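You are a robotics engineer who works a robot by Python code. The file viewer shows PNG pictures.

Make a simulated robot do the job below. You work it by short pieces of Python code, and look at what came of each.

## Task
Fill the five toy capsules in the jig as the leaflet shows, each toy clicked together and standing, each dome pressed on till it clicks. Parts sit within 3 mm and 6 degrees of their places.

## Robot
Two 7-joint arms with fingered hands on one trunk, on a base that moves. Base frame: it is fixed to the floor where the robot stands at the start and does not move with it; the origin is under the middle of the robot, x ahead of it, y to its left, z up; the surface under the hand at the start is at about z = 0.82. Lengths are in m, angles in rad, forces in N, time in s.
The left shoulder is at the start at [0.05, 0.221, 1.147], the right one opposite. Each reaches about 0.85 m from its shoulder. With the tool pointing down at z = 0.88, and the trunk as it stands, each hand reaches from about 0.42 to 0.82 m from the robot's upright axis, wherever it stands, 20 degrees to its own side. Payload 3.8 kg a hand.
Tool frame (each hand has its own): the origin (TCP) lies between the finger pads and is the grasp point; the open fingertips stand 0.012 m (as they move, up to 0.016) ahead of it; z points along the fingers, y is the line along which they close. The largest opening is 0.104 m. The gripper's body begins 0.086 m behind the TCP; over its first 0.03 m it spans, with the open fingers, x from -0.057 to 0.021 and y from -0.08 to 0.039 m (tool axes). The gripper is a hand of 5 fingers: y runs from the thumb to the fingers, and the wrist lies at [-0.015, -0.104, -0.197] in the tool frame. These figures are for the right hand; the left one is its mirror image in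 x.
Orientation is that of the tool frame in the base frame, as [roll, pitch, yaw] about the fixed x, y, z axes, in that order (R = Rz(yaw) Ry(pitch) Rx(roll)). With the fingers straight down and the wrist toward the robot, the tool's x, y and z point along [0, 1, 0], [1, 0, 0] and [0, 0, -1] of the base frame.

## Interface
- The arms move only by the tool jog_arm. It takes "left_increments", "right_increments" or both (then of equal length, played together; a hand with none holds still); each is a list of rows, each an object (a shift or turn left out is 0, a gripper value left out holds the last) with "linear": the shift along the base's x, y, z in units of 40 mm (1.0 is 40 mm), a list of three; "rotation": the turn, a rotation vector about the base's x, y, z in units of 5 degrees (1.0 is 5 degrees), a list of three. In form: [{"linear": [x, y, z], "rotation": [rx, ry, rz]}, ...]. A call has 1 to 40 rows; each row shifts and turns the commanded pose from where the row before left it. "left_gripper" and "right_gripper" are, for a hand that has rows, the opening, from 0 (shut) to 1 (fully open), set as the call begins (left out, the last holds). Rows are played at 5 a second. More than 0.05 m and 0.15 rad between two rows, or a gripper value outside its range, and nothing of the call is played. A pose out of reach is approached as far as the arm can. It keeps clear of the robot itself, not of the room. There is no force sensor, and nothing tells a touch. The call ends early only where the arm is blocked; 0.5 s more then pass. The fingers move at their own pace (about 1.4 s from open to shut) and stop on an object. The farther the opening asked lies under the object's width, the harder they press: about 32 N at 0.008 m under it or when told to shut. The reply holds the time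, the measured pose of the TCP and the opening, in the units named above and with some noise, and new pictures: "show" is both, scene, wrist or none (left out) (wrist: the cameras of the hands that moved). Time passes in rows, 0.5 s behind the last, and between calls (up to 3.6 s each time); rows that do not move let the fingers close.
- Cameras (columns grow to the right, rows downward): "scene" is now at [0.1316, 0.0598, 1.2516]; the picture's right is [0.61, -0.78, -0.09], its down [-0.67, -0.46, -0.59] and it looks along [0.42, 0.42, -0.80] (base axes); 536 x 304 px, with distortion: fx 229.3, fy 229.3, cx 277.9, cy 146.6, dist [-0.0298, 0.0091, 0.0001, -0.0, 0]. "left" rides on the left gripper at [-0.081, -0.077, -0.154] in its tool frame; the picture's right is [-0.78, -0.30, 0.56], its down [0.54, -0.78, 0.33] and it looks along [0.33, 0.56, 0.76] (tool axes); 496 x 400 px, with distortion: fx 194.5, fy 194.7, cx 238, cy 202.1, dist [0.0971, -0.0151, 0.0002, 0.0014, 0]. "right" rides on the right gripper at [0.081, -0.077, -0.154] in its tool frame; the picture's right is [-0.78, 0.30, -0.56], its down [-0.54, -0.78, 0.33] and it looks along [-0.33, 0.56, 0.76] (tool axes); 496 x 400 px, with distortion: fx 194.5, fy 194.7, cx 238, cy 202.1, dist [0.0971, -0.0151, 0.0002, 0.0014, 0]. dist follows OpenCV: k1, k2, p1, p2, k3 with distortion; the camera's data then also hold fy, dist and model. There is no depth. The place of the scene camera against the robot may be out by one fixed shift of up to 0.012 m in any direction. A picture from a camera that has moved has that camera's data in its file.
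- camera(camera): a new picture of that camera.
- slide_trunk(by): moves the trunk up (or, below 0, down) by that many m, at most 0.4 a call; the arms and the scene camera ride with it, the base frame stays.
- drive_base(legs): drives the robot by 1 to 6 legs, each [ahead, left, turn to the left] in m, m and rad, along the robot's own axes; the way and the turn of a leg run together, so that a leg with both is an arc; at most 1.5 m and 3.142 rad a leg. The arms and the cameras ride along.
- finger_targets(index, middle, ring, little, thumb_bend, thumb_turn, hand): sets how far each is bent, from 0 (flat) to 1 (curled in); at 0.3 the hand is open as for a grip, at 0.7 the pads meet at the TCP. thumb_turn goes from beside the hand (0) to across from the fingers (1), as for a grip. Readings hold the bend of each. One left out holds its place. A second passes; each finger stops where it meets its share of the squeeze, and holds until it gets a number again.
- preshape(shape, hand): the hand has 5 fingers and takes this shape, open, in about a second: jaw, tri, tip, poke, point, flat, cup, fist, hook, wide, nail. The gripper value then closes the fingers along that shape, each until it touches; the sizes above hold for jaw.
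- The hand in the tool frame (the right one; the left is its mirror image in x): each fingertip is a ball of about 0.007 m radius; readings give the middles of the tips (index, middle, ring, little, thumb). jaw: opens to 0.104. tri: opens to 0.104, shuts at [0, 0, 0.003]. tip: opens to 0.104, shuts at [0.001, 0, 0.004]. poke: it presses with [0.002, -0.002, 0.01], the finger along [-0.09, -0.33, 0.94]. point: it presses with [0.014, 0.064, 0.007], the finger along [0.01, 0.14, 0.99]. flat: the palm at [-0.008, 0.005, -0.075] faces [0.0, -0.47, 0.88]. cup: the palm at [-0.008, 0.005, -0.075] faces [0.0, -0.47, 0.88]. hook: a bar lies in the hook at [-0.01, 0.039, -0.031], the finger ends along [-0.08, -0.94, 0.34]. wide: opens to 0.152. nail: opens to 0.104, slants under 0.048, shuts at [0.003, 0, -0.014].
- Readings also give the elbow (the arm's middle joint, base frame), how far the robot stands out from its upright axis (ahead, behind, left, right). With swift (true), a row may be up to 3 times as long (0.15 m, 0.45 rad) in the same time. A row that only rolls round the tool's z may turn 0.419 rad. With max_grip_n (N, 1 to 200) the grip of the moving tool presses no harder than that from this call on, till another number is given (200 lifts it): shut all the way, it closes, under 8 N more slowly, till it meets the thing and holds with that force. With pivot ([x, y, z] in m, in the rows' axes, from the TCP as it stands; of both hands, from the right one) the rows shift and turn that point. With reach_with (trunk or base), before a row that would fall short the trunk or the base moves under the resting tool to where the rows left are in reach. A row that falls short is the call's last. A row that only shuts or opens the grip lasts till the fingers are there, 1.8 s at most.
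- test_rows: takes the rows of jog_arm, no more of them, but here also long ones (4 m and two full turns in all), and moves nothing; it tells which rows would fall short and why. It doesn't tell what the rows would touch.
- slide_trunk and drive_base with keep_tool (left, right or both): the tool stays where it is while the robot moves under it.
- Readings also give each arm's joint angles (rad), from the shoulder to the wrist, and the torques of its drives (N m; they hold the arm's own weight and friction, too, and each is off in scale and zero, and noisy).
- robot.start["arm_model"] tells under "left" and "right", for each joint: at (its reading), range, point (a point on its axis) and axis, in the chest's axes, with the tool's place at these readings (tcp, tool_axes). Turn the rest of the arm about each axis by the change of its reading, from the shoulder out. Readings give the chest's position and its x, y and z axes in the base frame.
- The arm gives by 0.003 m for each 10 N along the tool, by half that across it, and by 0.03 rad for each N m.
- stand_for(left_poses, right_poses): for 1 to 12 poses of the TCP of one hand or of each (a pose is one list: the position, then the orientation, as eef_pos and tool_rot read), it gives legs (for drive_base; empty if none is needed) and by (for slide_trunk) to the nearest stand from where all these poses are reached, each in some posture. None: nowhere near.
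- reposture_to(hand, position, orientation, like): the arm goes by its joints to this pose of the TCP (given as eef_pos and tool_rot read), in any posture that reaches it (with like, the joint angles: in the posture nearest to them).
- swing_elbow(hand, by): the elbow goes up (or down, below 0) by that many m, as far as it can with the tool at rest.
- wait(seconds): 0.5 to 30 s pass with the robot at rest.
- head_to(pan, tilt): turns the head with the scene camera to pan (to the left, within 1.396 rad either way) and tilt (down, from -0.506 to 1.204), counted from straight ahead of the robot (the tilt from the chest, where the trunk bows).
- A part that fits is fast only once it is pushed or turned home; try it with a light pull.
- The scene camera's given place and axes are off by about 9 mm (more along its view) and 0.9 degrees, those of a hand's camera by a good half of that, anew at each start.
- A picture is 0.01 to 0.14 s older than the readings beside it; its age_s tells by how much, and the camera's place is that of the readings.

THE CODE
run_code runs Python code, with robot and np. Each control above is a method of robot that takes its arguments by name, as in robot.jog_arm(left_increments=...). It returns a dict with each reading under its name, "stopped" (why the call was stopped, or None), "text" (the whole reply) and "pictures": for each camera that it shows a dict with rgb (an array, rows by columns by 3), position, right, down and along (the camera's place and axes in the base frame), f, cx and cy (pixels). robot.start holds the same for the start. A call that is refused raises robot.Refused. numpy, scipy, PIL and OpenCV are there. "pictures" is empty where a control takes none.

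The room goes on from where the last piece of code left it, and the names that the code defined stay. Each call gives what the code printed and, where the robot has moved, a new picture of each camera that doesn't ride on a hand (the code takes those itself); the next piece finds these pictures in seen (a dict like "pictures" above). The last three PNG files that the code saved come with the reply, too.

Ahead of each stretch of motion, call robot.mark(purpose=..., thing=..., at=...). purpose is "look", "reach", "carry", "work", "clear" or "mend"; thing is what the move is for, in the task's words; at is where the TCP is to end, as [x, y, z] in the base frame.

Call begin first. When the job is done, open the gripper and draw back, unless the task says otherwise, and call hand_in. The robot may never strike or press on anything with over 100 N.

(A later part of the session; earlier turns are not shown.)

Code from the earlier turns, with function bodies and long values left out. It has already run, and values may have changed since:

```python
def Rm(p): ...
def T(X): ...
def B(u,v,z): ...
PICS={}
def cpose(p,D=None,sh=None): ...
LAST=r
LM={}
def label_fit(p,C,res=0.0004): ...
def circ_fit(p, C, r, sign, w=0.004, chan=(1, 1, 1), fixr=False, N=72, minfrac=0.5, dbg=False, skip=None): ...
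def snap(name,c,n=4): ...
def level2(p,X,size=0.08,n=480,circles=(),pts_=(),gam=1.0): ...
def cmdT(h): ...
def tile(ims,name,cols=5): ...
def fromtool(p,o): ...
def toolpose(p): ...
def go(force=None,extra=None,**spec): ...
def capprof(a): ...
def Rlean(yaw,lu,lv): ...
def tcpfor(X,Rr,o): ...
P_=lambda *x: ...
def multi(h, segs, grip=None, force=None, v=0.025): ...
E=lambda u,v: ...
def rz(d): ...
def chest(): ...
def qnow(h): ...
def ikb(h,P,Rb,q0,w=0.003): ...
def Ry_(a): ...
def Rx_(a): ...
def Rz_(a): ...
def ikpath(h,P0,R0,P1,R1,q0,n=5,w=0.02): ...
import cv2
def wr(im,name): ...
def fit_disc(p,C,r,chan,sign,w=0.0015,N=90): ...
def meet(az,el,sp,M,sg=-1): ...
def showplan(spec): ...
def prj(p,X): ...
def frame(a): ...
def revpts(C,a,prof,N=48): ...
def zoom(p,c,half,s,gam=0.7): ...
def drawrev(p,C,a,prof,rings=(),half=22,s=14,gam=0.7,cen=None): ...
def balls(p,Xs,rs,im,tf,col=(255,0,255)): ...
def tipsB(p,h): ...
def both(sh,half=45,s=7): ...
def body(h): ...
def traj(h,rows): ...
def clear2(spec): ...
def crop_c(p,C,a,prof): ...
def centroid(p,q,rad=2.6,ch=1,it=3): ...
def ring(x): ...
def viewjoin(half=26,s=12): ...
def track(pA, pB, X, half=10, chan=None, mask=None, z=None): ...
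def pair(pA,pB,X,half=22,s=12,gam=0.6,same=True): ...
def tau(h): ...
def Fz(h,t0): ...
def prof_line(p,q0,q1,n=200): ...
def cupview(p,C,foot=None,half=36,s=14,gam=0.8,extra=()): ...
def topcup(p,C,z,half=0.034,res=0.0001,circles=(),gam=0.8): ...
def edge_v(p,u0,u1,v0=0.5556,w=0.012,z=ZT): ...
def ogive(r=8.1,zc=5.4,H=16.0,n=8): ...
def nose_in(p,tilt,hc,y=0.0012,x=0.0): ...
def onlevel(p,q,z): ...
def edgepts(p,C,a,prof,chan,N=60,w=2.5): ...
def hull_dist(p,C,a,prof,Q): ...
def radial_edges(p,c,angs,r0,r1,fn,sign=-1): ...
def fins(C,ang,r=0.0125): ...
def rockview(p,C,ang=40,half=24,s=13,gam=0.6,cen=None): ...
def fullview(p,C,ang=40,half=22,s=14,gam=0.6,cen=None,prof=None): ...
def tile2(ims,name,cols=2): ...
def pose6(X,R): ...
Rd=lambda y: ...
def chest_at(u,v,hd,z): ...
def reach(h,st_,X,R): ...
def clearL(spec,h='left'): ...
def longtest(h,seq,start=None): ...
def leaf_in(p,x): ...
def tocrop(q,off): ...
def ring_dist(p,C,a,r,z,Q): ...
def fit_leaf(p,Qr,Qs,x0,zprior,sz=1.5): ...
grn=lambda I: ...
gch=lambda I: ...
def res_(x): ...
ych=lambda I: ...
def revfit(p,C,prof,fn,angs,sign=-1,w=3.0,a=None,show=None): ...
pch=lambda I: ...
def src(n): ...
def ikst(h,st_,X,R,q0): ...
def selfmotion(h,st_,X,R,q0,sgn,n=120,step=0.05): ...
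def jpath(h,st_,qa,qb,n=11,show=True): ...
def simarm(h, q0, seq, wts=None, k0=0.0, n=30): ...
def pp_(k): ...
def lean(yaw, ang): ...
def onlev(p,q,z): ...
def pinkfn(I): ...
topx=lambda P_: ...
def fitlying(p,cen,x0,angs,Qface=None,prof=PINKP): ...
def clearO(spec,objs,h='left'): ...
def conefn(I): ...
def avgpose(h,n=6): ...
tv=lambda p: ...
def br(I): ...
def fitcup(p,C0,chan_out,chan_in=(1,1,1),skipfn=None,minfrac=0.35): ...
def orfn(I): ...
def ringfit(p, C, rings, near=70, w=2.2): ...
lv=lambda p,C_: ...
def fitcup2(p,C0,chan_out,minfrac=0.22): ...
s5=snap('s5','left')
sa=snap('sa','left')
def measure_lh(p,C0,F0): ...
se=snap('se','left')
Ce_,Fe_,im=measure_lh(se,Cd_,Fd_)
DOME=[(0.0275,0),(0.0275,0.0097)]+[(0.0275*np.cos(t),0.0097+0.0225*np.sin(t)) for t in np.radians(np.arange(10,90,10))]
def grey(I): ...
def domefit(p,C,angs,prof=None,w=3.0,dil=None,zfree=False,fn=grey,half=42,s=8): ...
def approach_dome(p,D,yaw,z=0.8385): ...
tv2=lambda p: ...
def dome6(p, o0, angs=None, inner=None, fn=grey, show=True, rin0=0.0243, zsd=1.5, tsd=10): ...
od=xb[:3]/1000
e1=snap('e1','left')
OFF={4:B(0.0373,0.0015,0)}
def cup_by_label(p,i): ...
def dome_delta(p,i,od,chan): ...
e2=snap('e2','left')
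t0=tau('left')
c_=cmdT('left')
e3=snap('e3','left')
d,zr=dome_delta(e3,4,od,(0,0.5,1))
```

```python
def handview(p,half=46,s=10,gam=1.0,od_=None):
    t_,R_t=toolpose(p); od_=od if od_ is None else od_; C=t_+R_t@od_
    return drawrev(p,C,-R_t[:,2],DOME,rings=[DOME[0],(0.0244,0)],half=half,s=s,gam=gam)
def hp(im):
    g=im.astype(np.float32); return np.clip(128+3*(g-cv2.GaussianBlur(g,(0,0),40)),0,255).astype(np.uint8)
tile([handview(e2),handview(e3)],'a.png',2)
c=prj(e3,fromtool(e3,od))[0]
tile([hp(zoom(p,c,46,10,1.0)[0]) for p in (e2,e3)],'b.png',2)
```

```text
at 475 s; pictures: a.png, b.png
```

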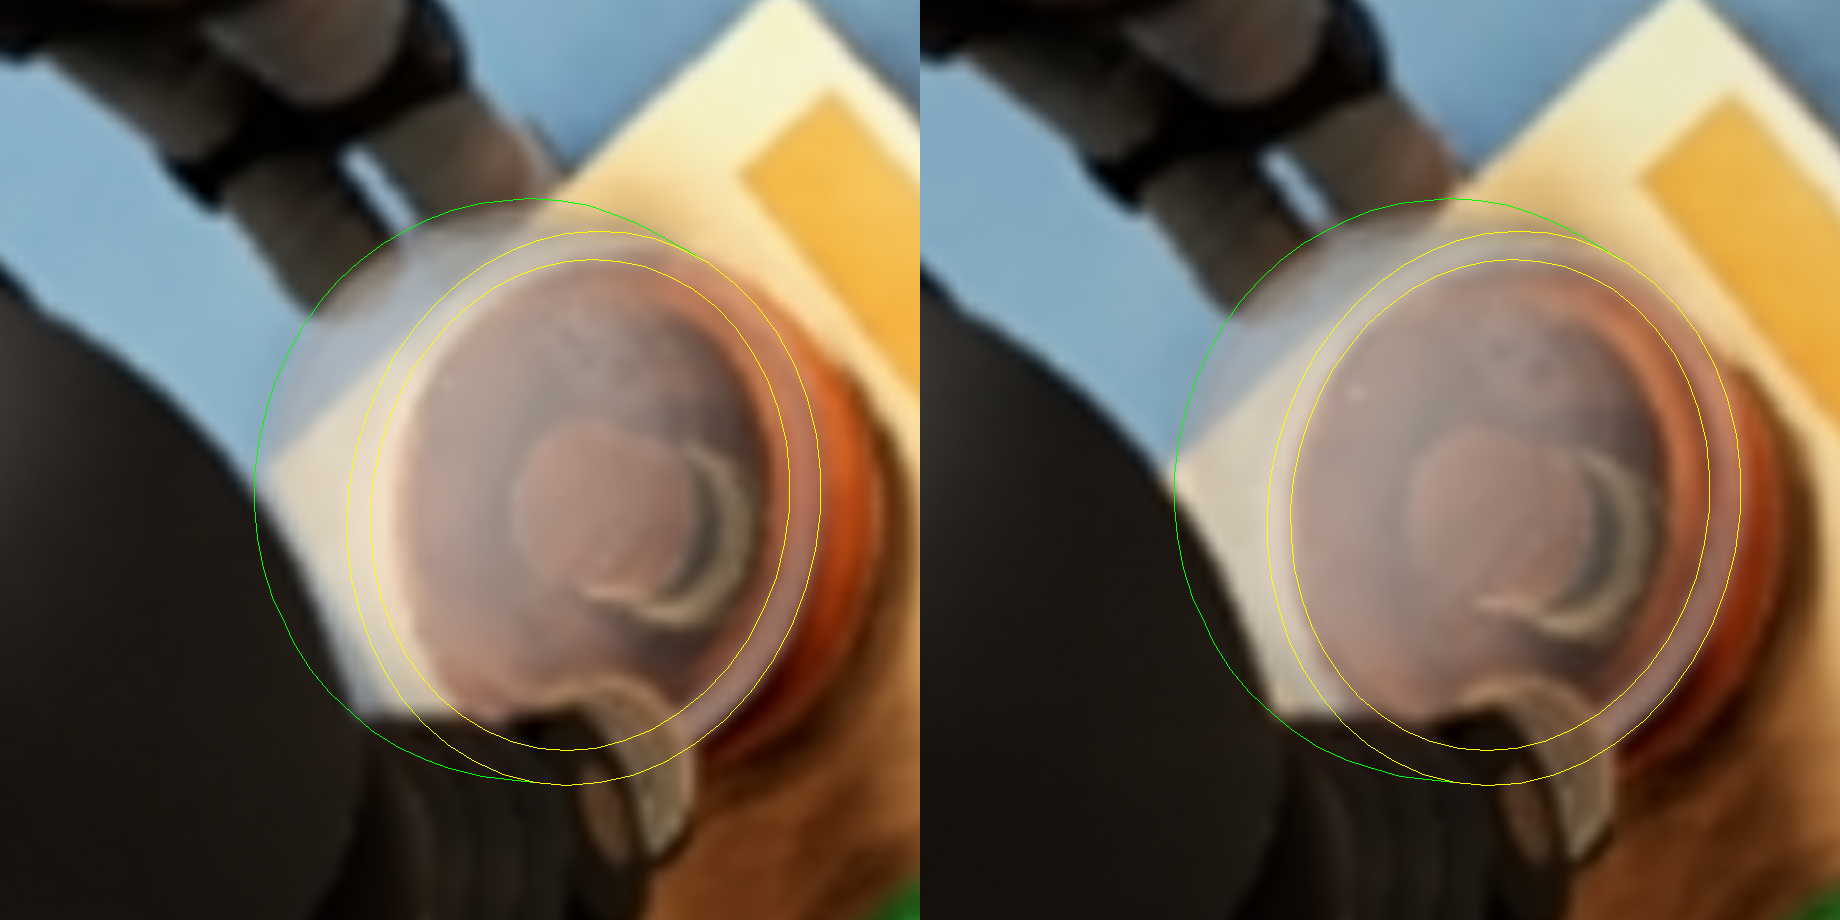

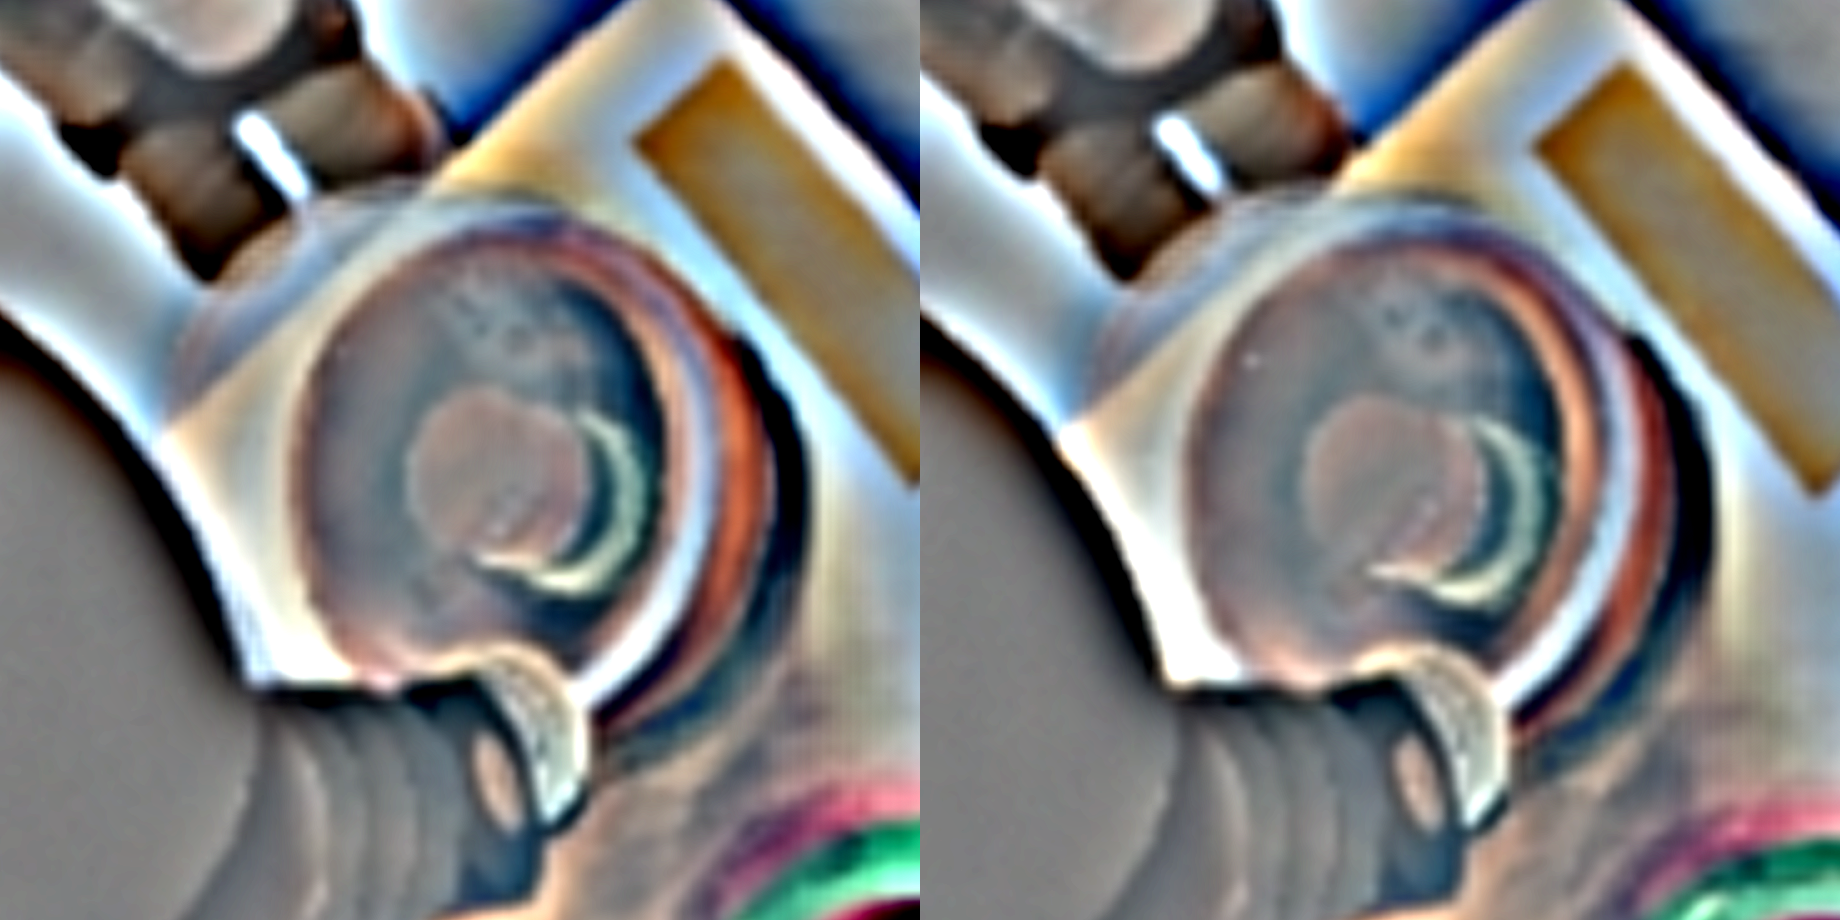

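```python
c_=cmdT('left')
r=multi('left',[([tuple(c_+[0.0003,0.0001,0.004])],None,2),([tuple(c_+[0.0012,0.0005,0.0058])],None,2)])
e4=snap('e4','left'); print(Fz('left',t0))
d,zr=dome_delta(e4,4,od,(0,0.5,1))
tile([handview(e3),handview(e4)],'a.png',2)
```

```text
left T [0.3506 0.0519 0.8765] yaw -100.7 tilt [-0.19 -0.03] w 0.04 q [1.03, 0.407, -0.393, 0.717, 0.461, -0.97, 0.152] t 476.2 ('err', array([-1.9, -0.5,  0.5]))
-0.2
rim z 0.8567 by label [-1.76 -0.51] direct (array([-0.93,  0.44]), np.float64(0.6))
at 476 s; pictures: scene, a.png
```

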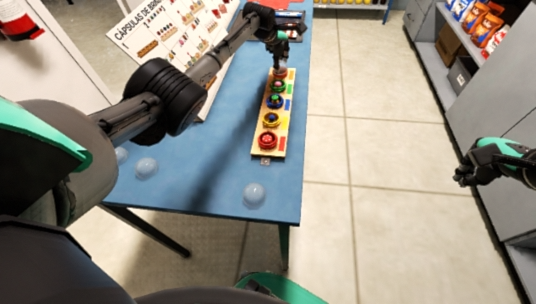

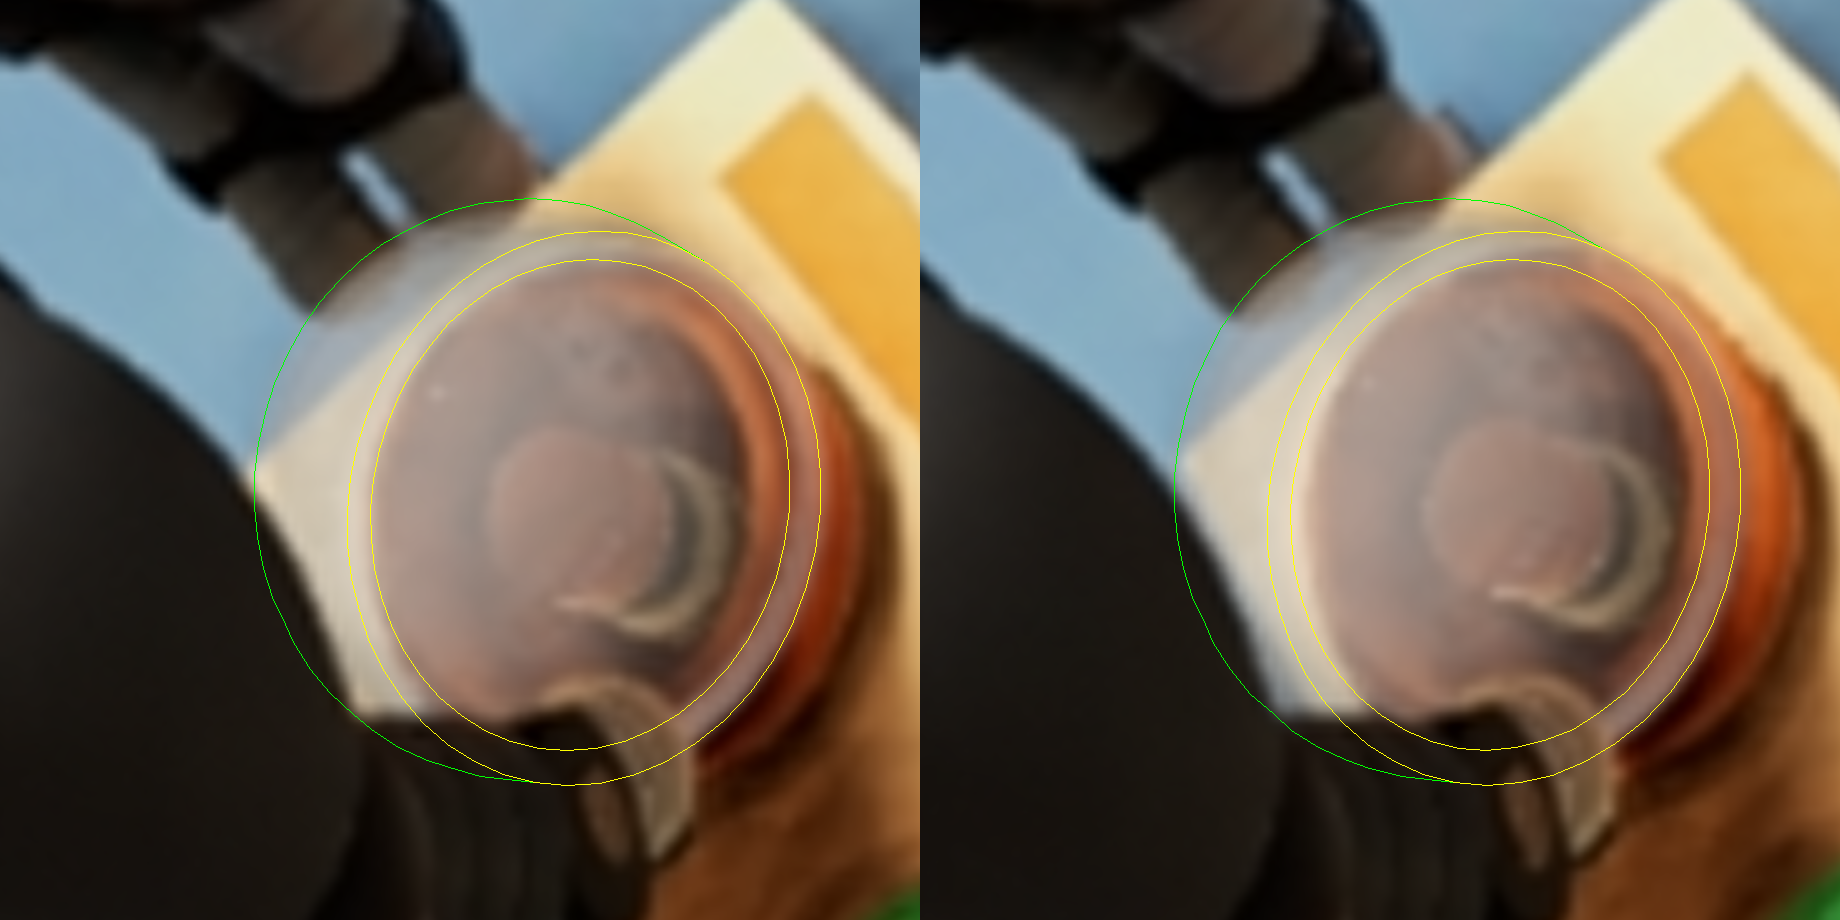

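```python
c_=cmdT('left'); t0=tau('left')
r=multi('left',[([tuple(c_+[-0.0006,0.0001,-0.0015])],None,2),([tuple(c_+[0.0001,0.0002,-0.0058])],None,4)])
e5=snap('e5','left'); print(Fz('left',t0))
d,zr=dome_delta(e5,4,od,(0,0.5,1))
tile([handview(e3),handview(e5)],'a.png',2)
```

```text
left T [0.3516 0.0511 0.8745] yaw -100.7 tilt [-0.1  -0.07] w 0.0402 q [1.037, 0.4, -0.393, 0.696, 0.461, -0.958, 0.145] t 477.7 ('err', array([-1. , -1.6,  4.3]))
5.2
rim z 0.8547 by label [-1.17  0.06] direct (array([-0.36,  1.25]), np.float64(0.5))
at 478 s; pictures: scene, a.png
```

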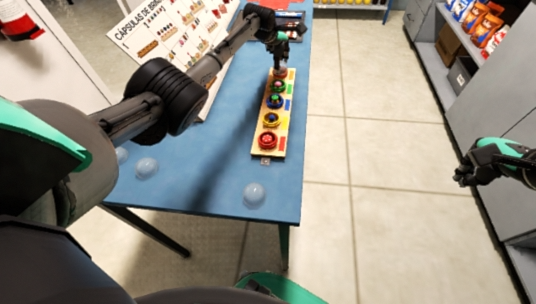

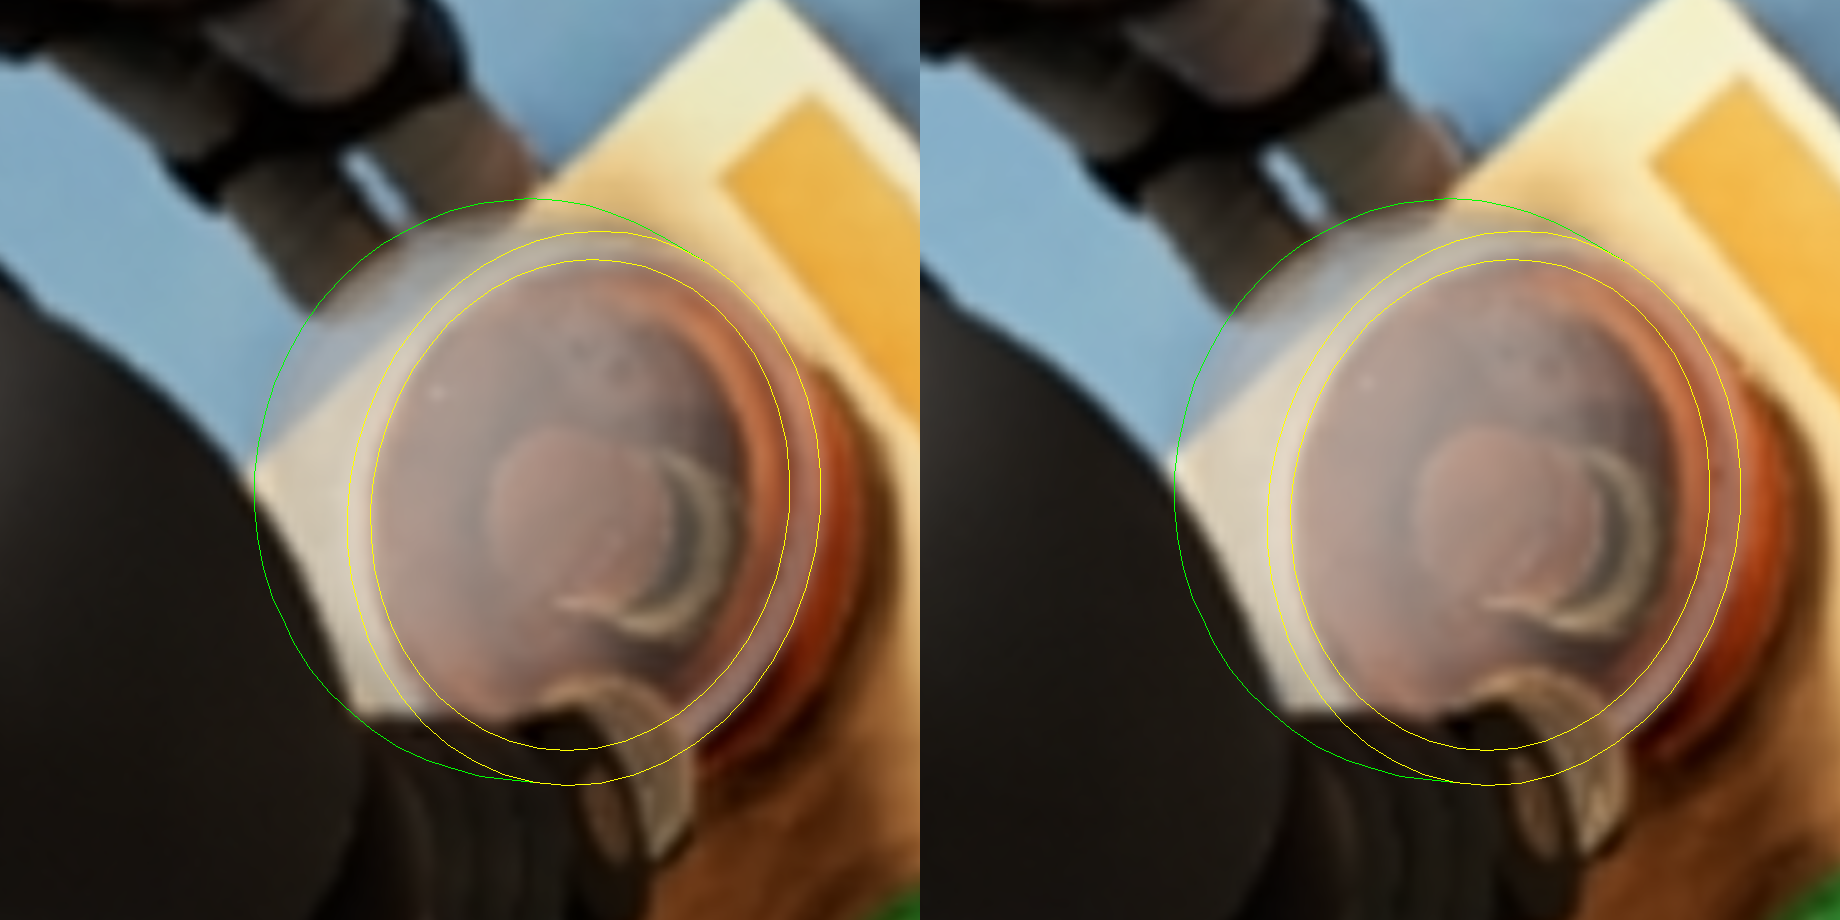

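```python
c_=cmdT('left'); comp=np.array([0.19,0.07,-1.0])
r=multi('left',[([tuple(c_+comp*0.007)],None,5)])
e6=snap('e6','left'); print(Fz('left',t0),LAST['left_fingertips'])
d,zr=dome_delta(e6,4,od,(0,0.5,1))
tile([handview(e5),handview(e6)],'a.png',2)
```

```text
left T [0.3513 0.0521 0.8749] yaw -100.8 tilt [-0.34 -0.38] w 0.0406 q [1.031, 0.401, -0.391, 0.698, 0.463, -0.951, 0.143] t 478.8 ('err', array([-2.6, -1.1, 11.7]))
13.1 [[-0.0089, 0.0274, 0.0029], [0.0081, 0.0273, 0.0041], [0.0249, -0.0034, -0.0667], [0.0362, -0.0062, -0.07], [-0.0008, -0.031, 0.0023]]
rim z 0.8551 by label [-0.75 -0.4 ] direct (array([0.14, 0.68]), np.float64(0.46))
at 479 s; pictures: scene, a.png
```

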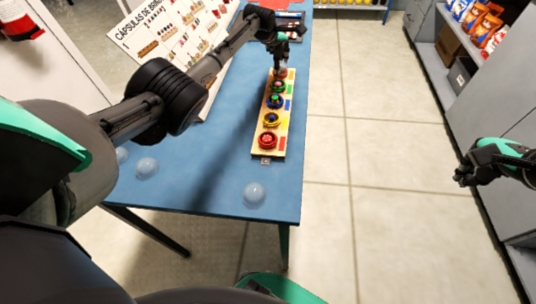

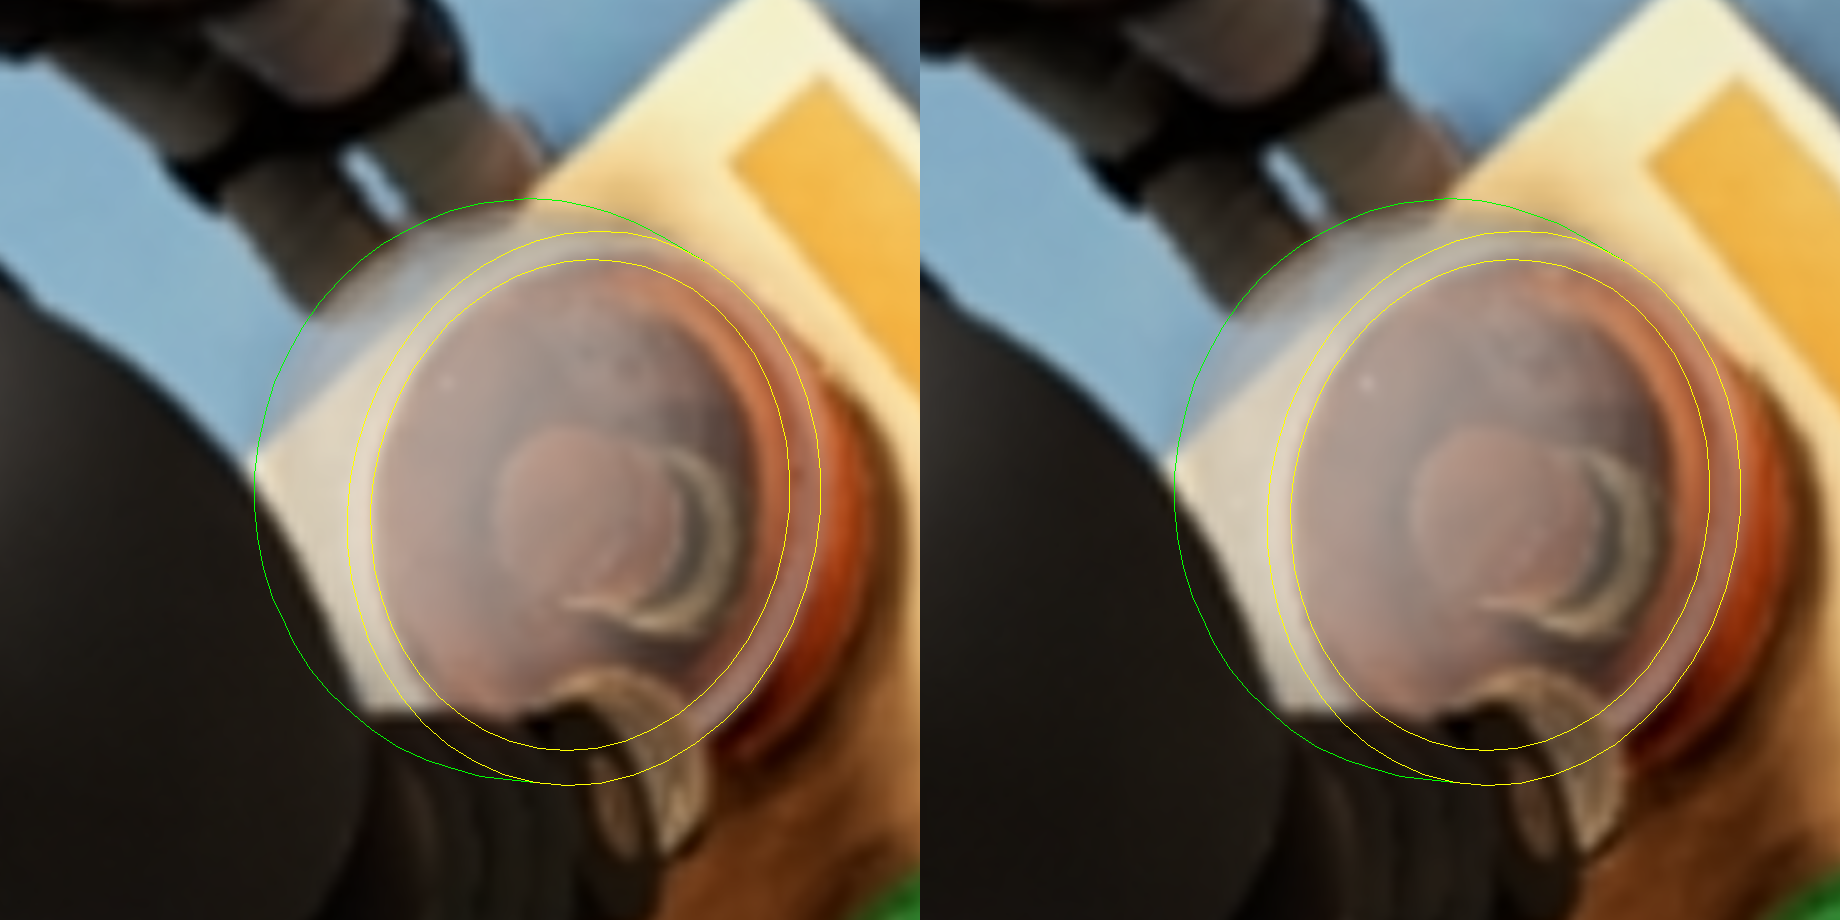

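```python
c_=cmdT('left')
r=multi('left',[([tuple(c_+comp*0.007)],None,5)])
e7=snap('e7','left'); print(Fz('left',t0),LAST['left_fingertips'])
d,zr=dome_delta(e7,4,od,(0,0.5,1))
tile([handview(e6),handview(e7)],'a.png',2)
```

```text
left T [0.3509 0.0515 0.8734] yaw -100.8 tilt [-0.52 -0.55] w 0.0408 q [1.033, 0.4, -0.387, 0.686, 0.464, -0.939, 0.138] t 480.2 ('err', array([-4.3, -2.1, 17.2]))
21.0 [[-0.0089, 0.0274, 0.0029], [0.0081, 0.0273, 0.0041], [0.0249, -0.0034, -0.0667], [0.0362, -0.0062, -0.07], [-0.0008, -0.031, 0.0023]]
rim z 0.8535 by label [-0.98  0.34] direct (array([-0.1 ,  1.43]), np.float64(0.49))
at 480 s; pictures: scene, a.png
```

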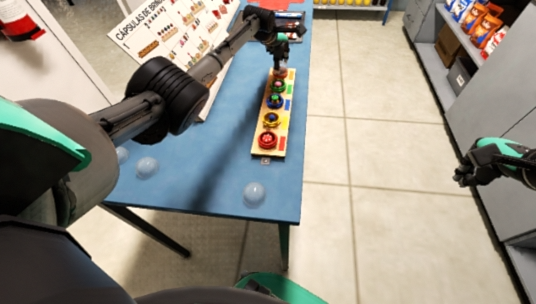

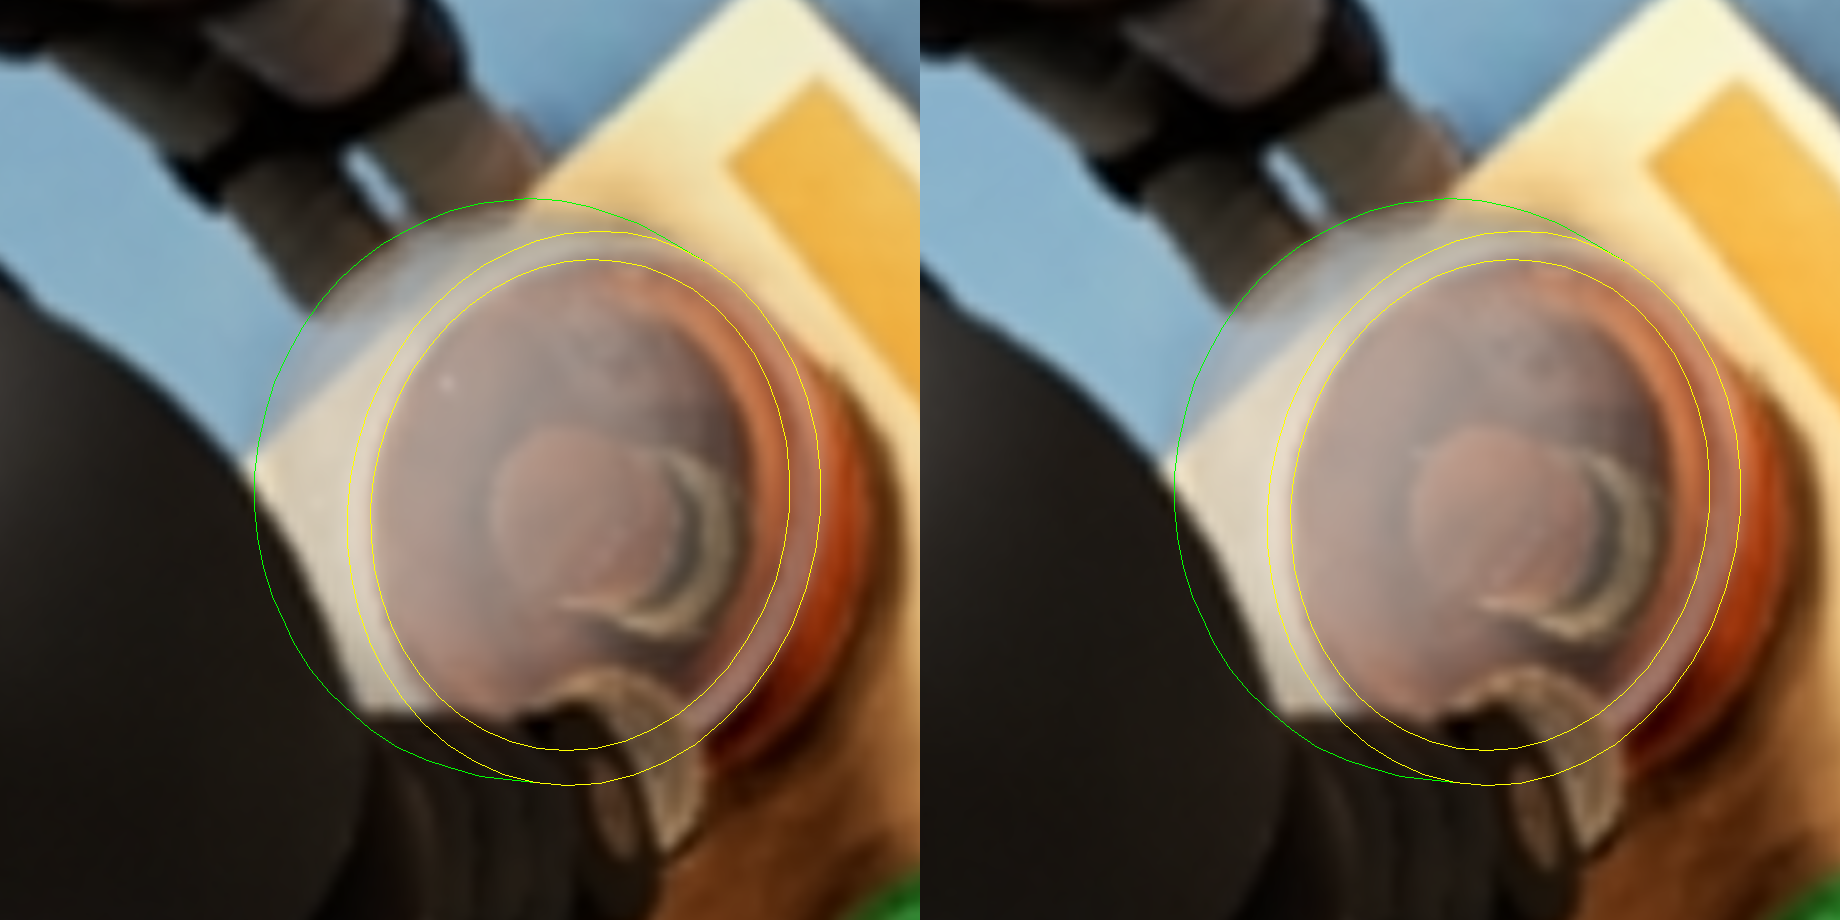

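```python
c_=cmdT('left'); p0=c_-comp*0.0182; print(p0)
r=multi('left',[([tuple(c_-comp*0.013)],None,3),([tuple(p0)],None,3),([tuple(p0+[0,0,0.0045])],None,3)])
e8=snap('e8','left'); print(Fz('left',t0),LAST['left_fingertips'])
d,zr=dome_delta(e8,4,od,(0,0.5,1))
tile([handview(e7),handview(e8)],'a.png',2)
```

```text
[0.3518 0.0523 0.8744]
left T [0.3502 0.0519 0.8787] yaw -100.8 tilt [-0.14 -0.  ] w 0.0401 q [1.028, 0.407, -0.387, 0.73, 0.456, -0.981, 0.155] t 482.3 ('err', array([-1.6, -0.5, -0.2]))
0.1 [[-0.0089, 0.0274, 0.0029], [0.0081, 0.0273, 0.0041], [0.0249, -0.0034, -0.0667], [0.0362, -0.0062, -0.07], [-0.0008, -0.031, 0.0023]]
rim z 0.8589 by label [-0.8  -0.15] direct (array([-0.31,  0.67]), np.float64(0.67))
at 482 s; pictures: scene, a.png
```

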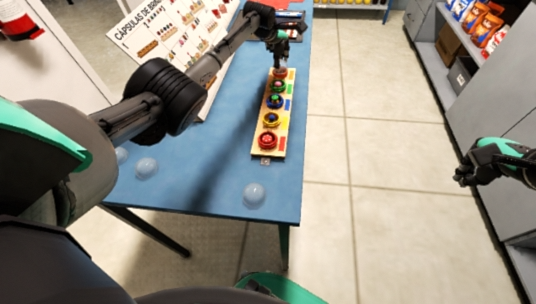

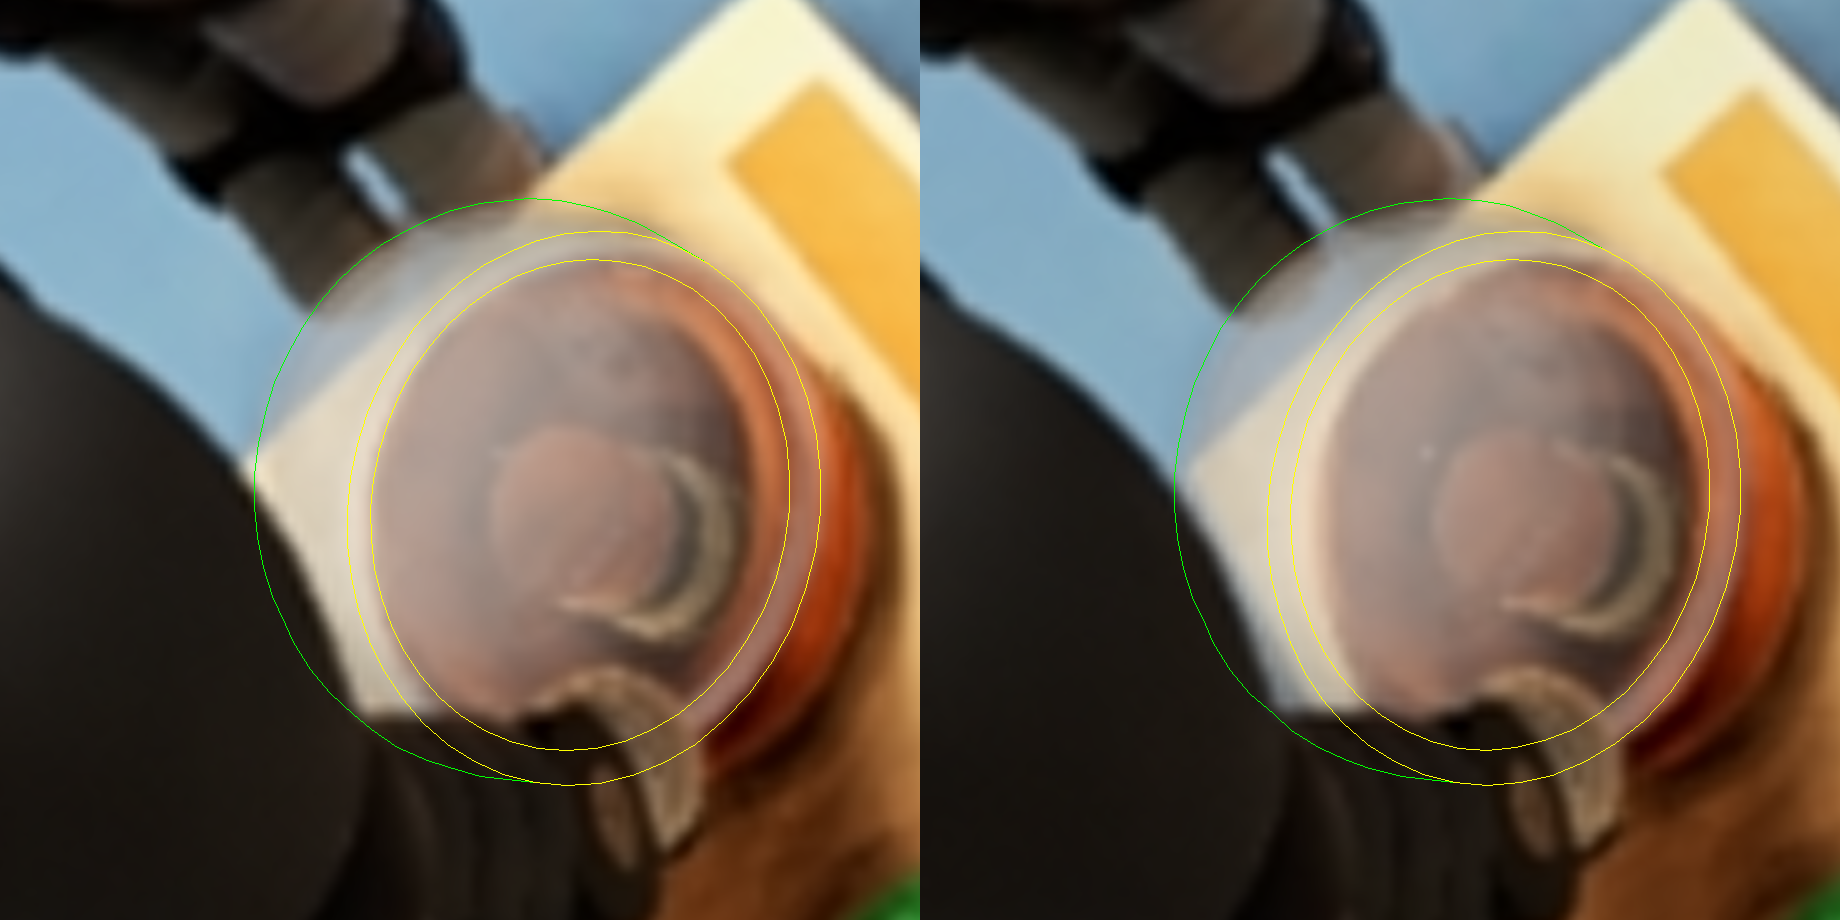

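```python
cands=[]
for k,p in PICS.items():
    if p['cam']=='scene' or 'r' not in p or p['r']['time_s']<85: continue
    o_,Rc_=cpose(p)
    for i in range(5):
        X=np.r_[LM['h%d'%i][:2],0.853]; d=X-o_
        if d@Rc_[:,2]<0.05: continue
        q=prj(p,X)[0]
        if 25<q[0]<470 and 25<q[1]<375:
            D_=np.linalg.norm(d); el=np.degrees(np.arcsin(-d[2]/D_))
            if el<42 and D_<0.33: cands.append((round(D_,3),round(el),k,i))
cands.sort(); print(len(cands),cands[:60])
sel=[];seen_=set()
for c in cands:
    key=(c[1]//3,c[3],round(c[0],2))
    if key in seen_: continue
    seen_.add(key); sel.append(c)
ims=[level2(PICS[k],np.r_[LM['h%d'%i][:2],0.85],size=0.075,n=380,gam=0.7) for _,_,k,i in sel[:20]]
tile(ims,'a.png',5)
```

```text
69 [(np.float64(0.21), 39, 'pa', 2), (np.float64(0.211), 40, 'pb', 2), (np.float64(0.213), 40, 'pa0', 2), (np.float64(0.223), 40, 'pi', 0), (np.float64(0.224), 40, 'ph', 0), (np.float64(0.228), 41, 'pg', 0), (np.float64(0.229), 41, 'pd', 0), (np.float64(0.237), 40, 'pp', 0), (np.float64(0.241), 40, 'd1e', 2), (np.float64(0.241), 42, 'pq', 0), (np.float64(0.242), 41, 'pm', 0), (np.float64(0.243), 42, 'pk', 0), (np.float64(0.247), 36, 'pc', 2), (np.float64(0.259), 34, 'pi', 1), (np.float64(0.259), 36, 'd1d', 0), (np.float64(0.261), 34, 'ph', 1), (np.float64(0.263), 31, 'pa', 3), (np.float64(0.263), 31, 'pb', 3), (np.float64(0.263), 35, 'pg', 1), (np.float64(0.265), 31, 'pa0', 3), (np.float64(0.267), 28, 'pe', 0), (np.float64(0.267), 34, 'pd', 1), (np.float64(0.269), 35, 'pp', 1), (np.float64(0.272), 36, 'L58', 0), (np.float64(0.272), 36, 'pq', 1), (np.float64(0.274), 36, 'pm', 1), (np.float64(0.274), 36, 'po', 1), (np.float64(0.275), 36, 'pk', 1), (np.float64(0.278), 40, 'd1a', 0), (np.float64(0.279), 34, 'L43', 0), (np.float64(0.279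), 37, 'pl', 3), (np.float64(0.279), 38, 'pj', 1), (np.float64(0.282), 29, 'pr4', 0), (np.float64(0.283), 29, 'pr6', 0), (np.float64(0.285), 30, 'pr3', 0), (np.float64(0.285), 30, 'pr5', 0), (np.float64(0.288), 31, 'pr2', 0), (np.float64(0.291), 32, 'pr8', 0), (np.float64(0.291), 32, 'pr9', 0), (np.float64(0.291), 33, 'pr10', 0), (np.float64(0.294), 33, 'pr7', 0), (np.float64(0.298), 28, 'd1b', 1), (np.float64(0.298), 28, 'd1c', 1), (np.float64(0.299), 31, 'd1e', 3), (np.float64(0.3), 33, 'pn0', 0), (np.float64(0.302), 28, 'pc', 3), (np.float64(0.304), 30, 'd1d', 1), (np.float64(0.304), 33, 'p3', 3), (np.float64(0.306), 33, 'p7', 3), (np.float64(0.308), 33, 'p2', 4), (np.float64(0.308), 33, 'p8', 3), (np.float64(0.309), 33, 'p4', 4), (np.float64(0.31), 28, 'pi', 2), (np.float64(0.31), 34, 'p6', 3), (np.float64(0.311), 28, 'ph', 2), (np.float64(0.311), 34, 'p1', 4), (np.float64(0.312), 29, 'pg', 2), (np.float64(0.313), 40, 'rh', 1), (np.float64(0.317), 29, 'pp', 2), (np.float64(0.318), 28, 'pd', 2)]
at 482 s; pictures: a.png
```

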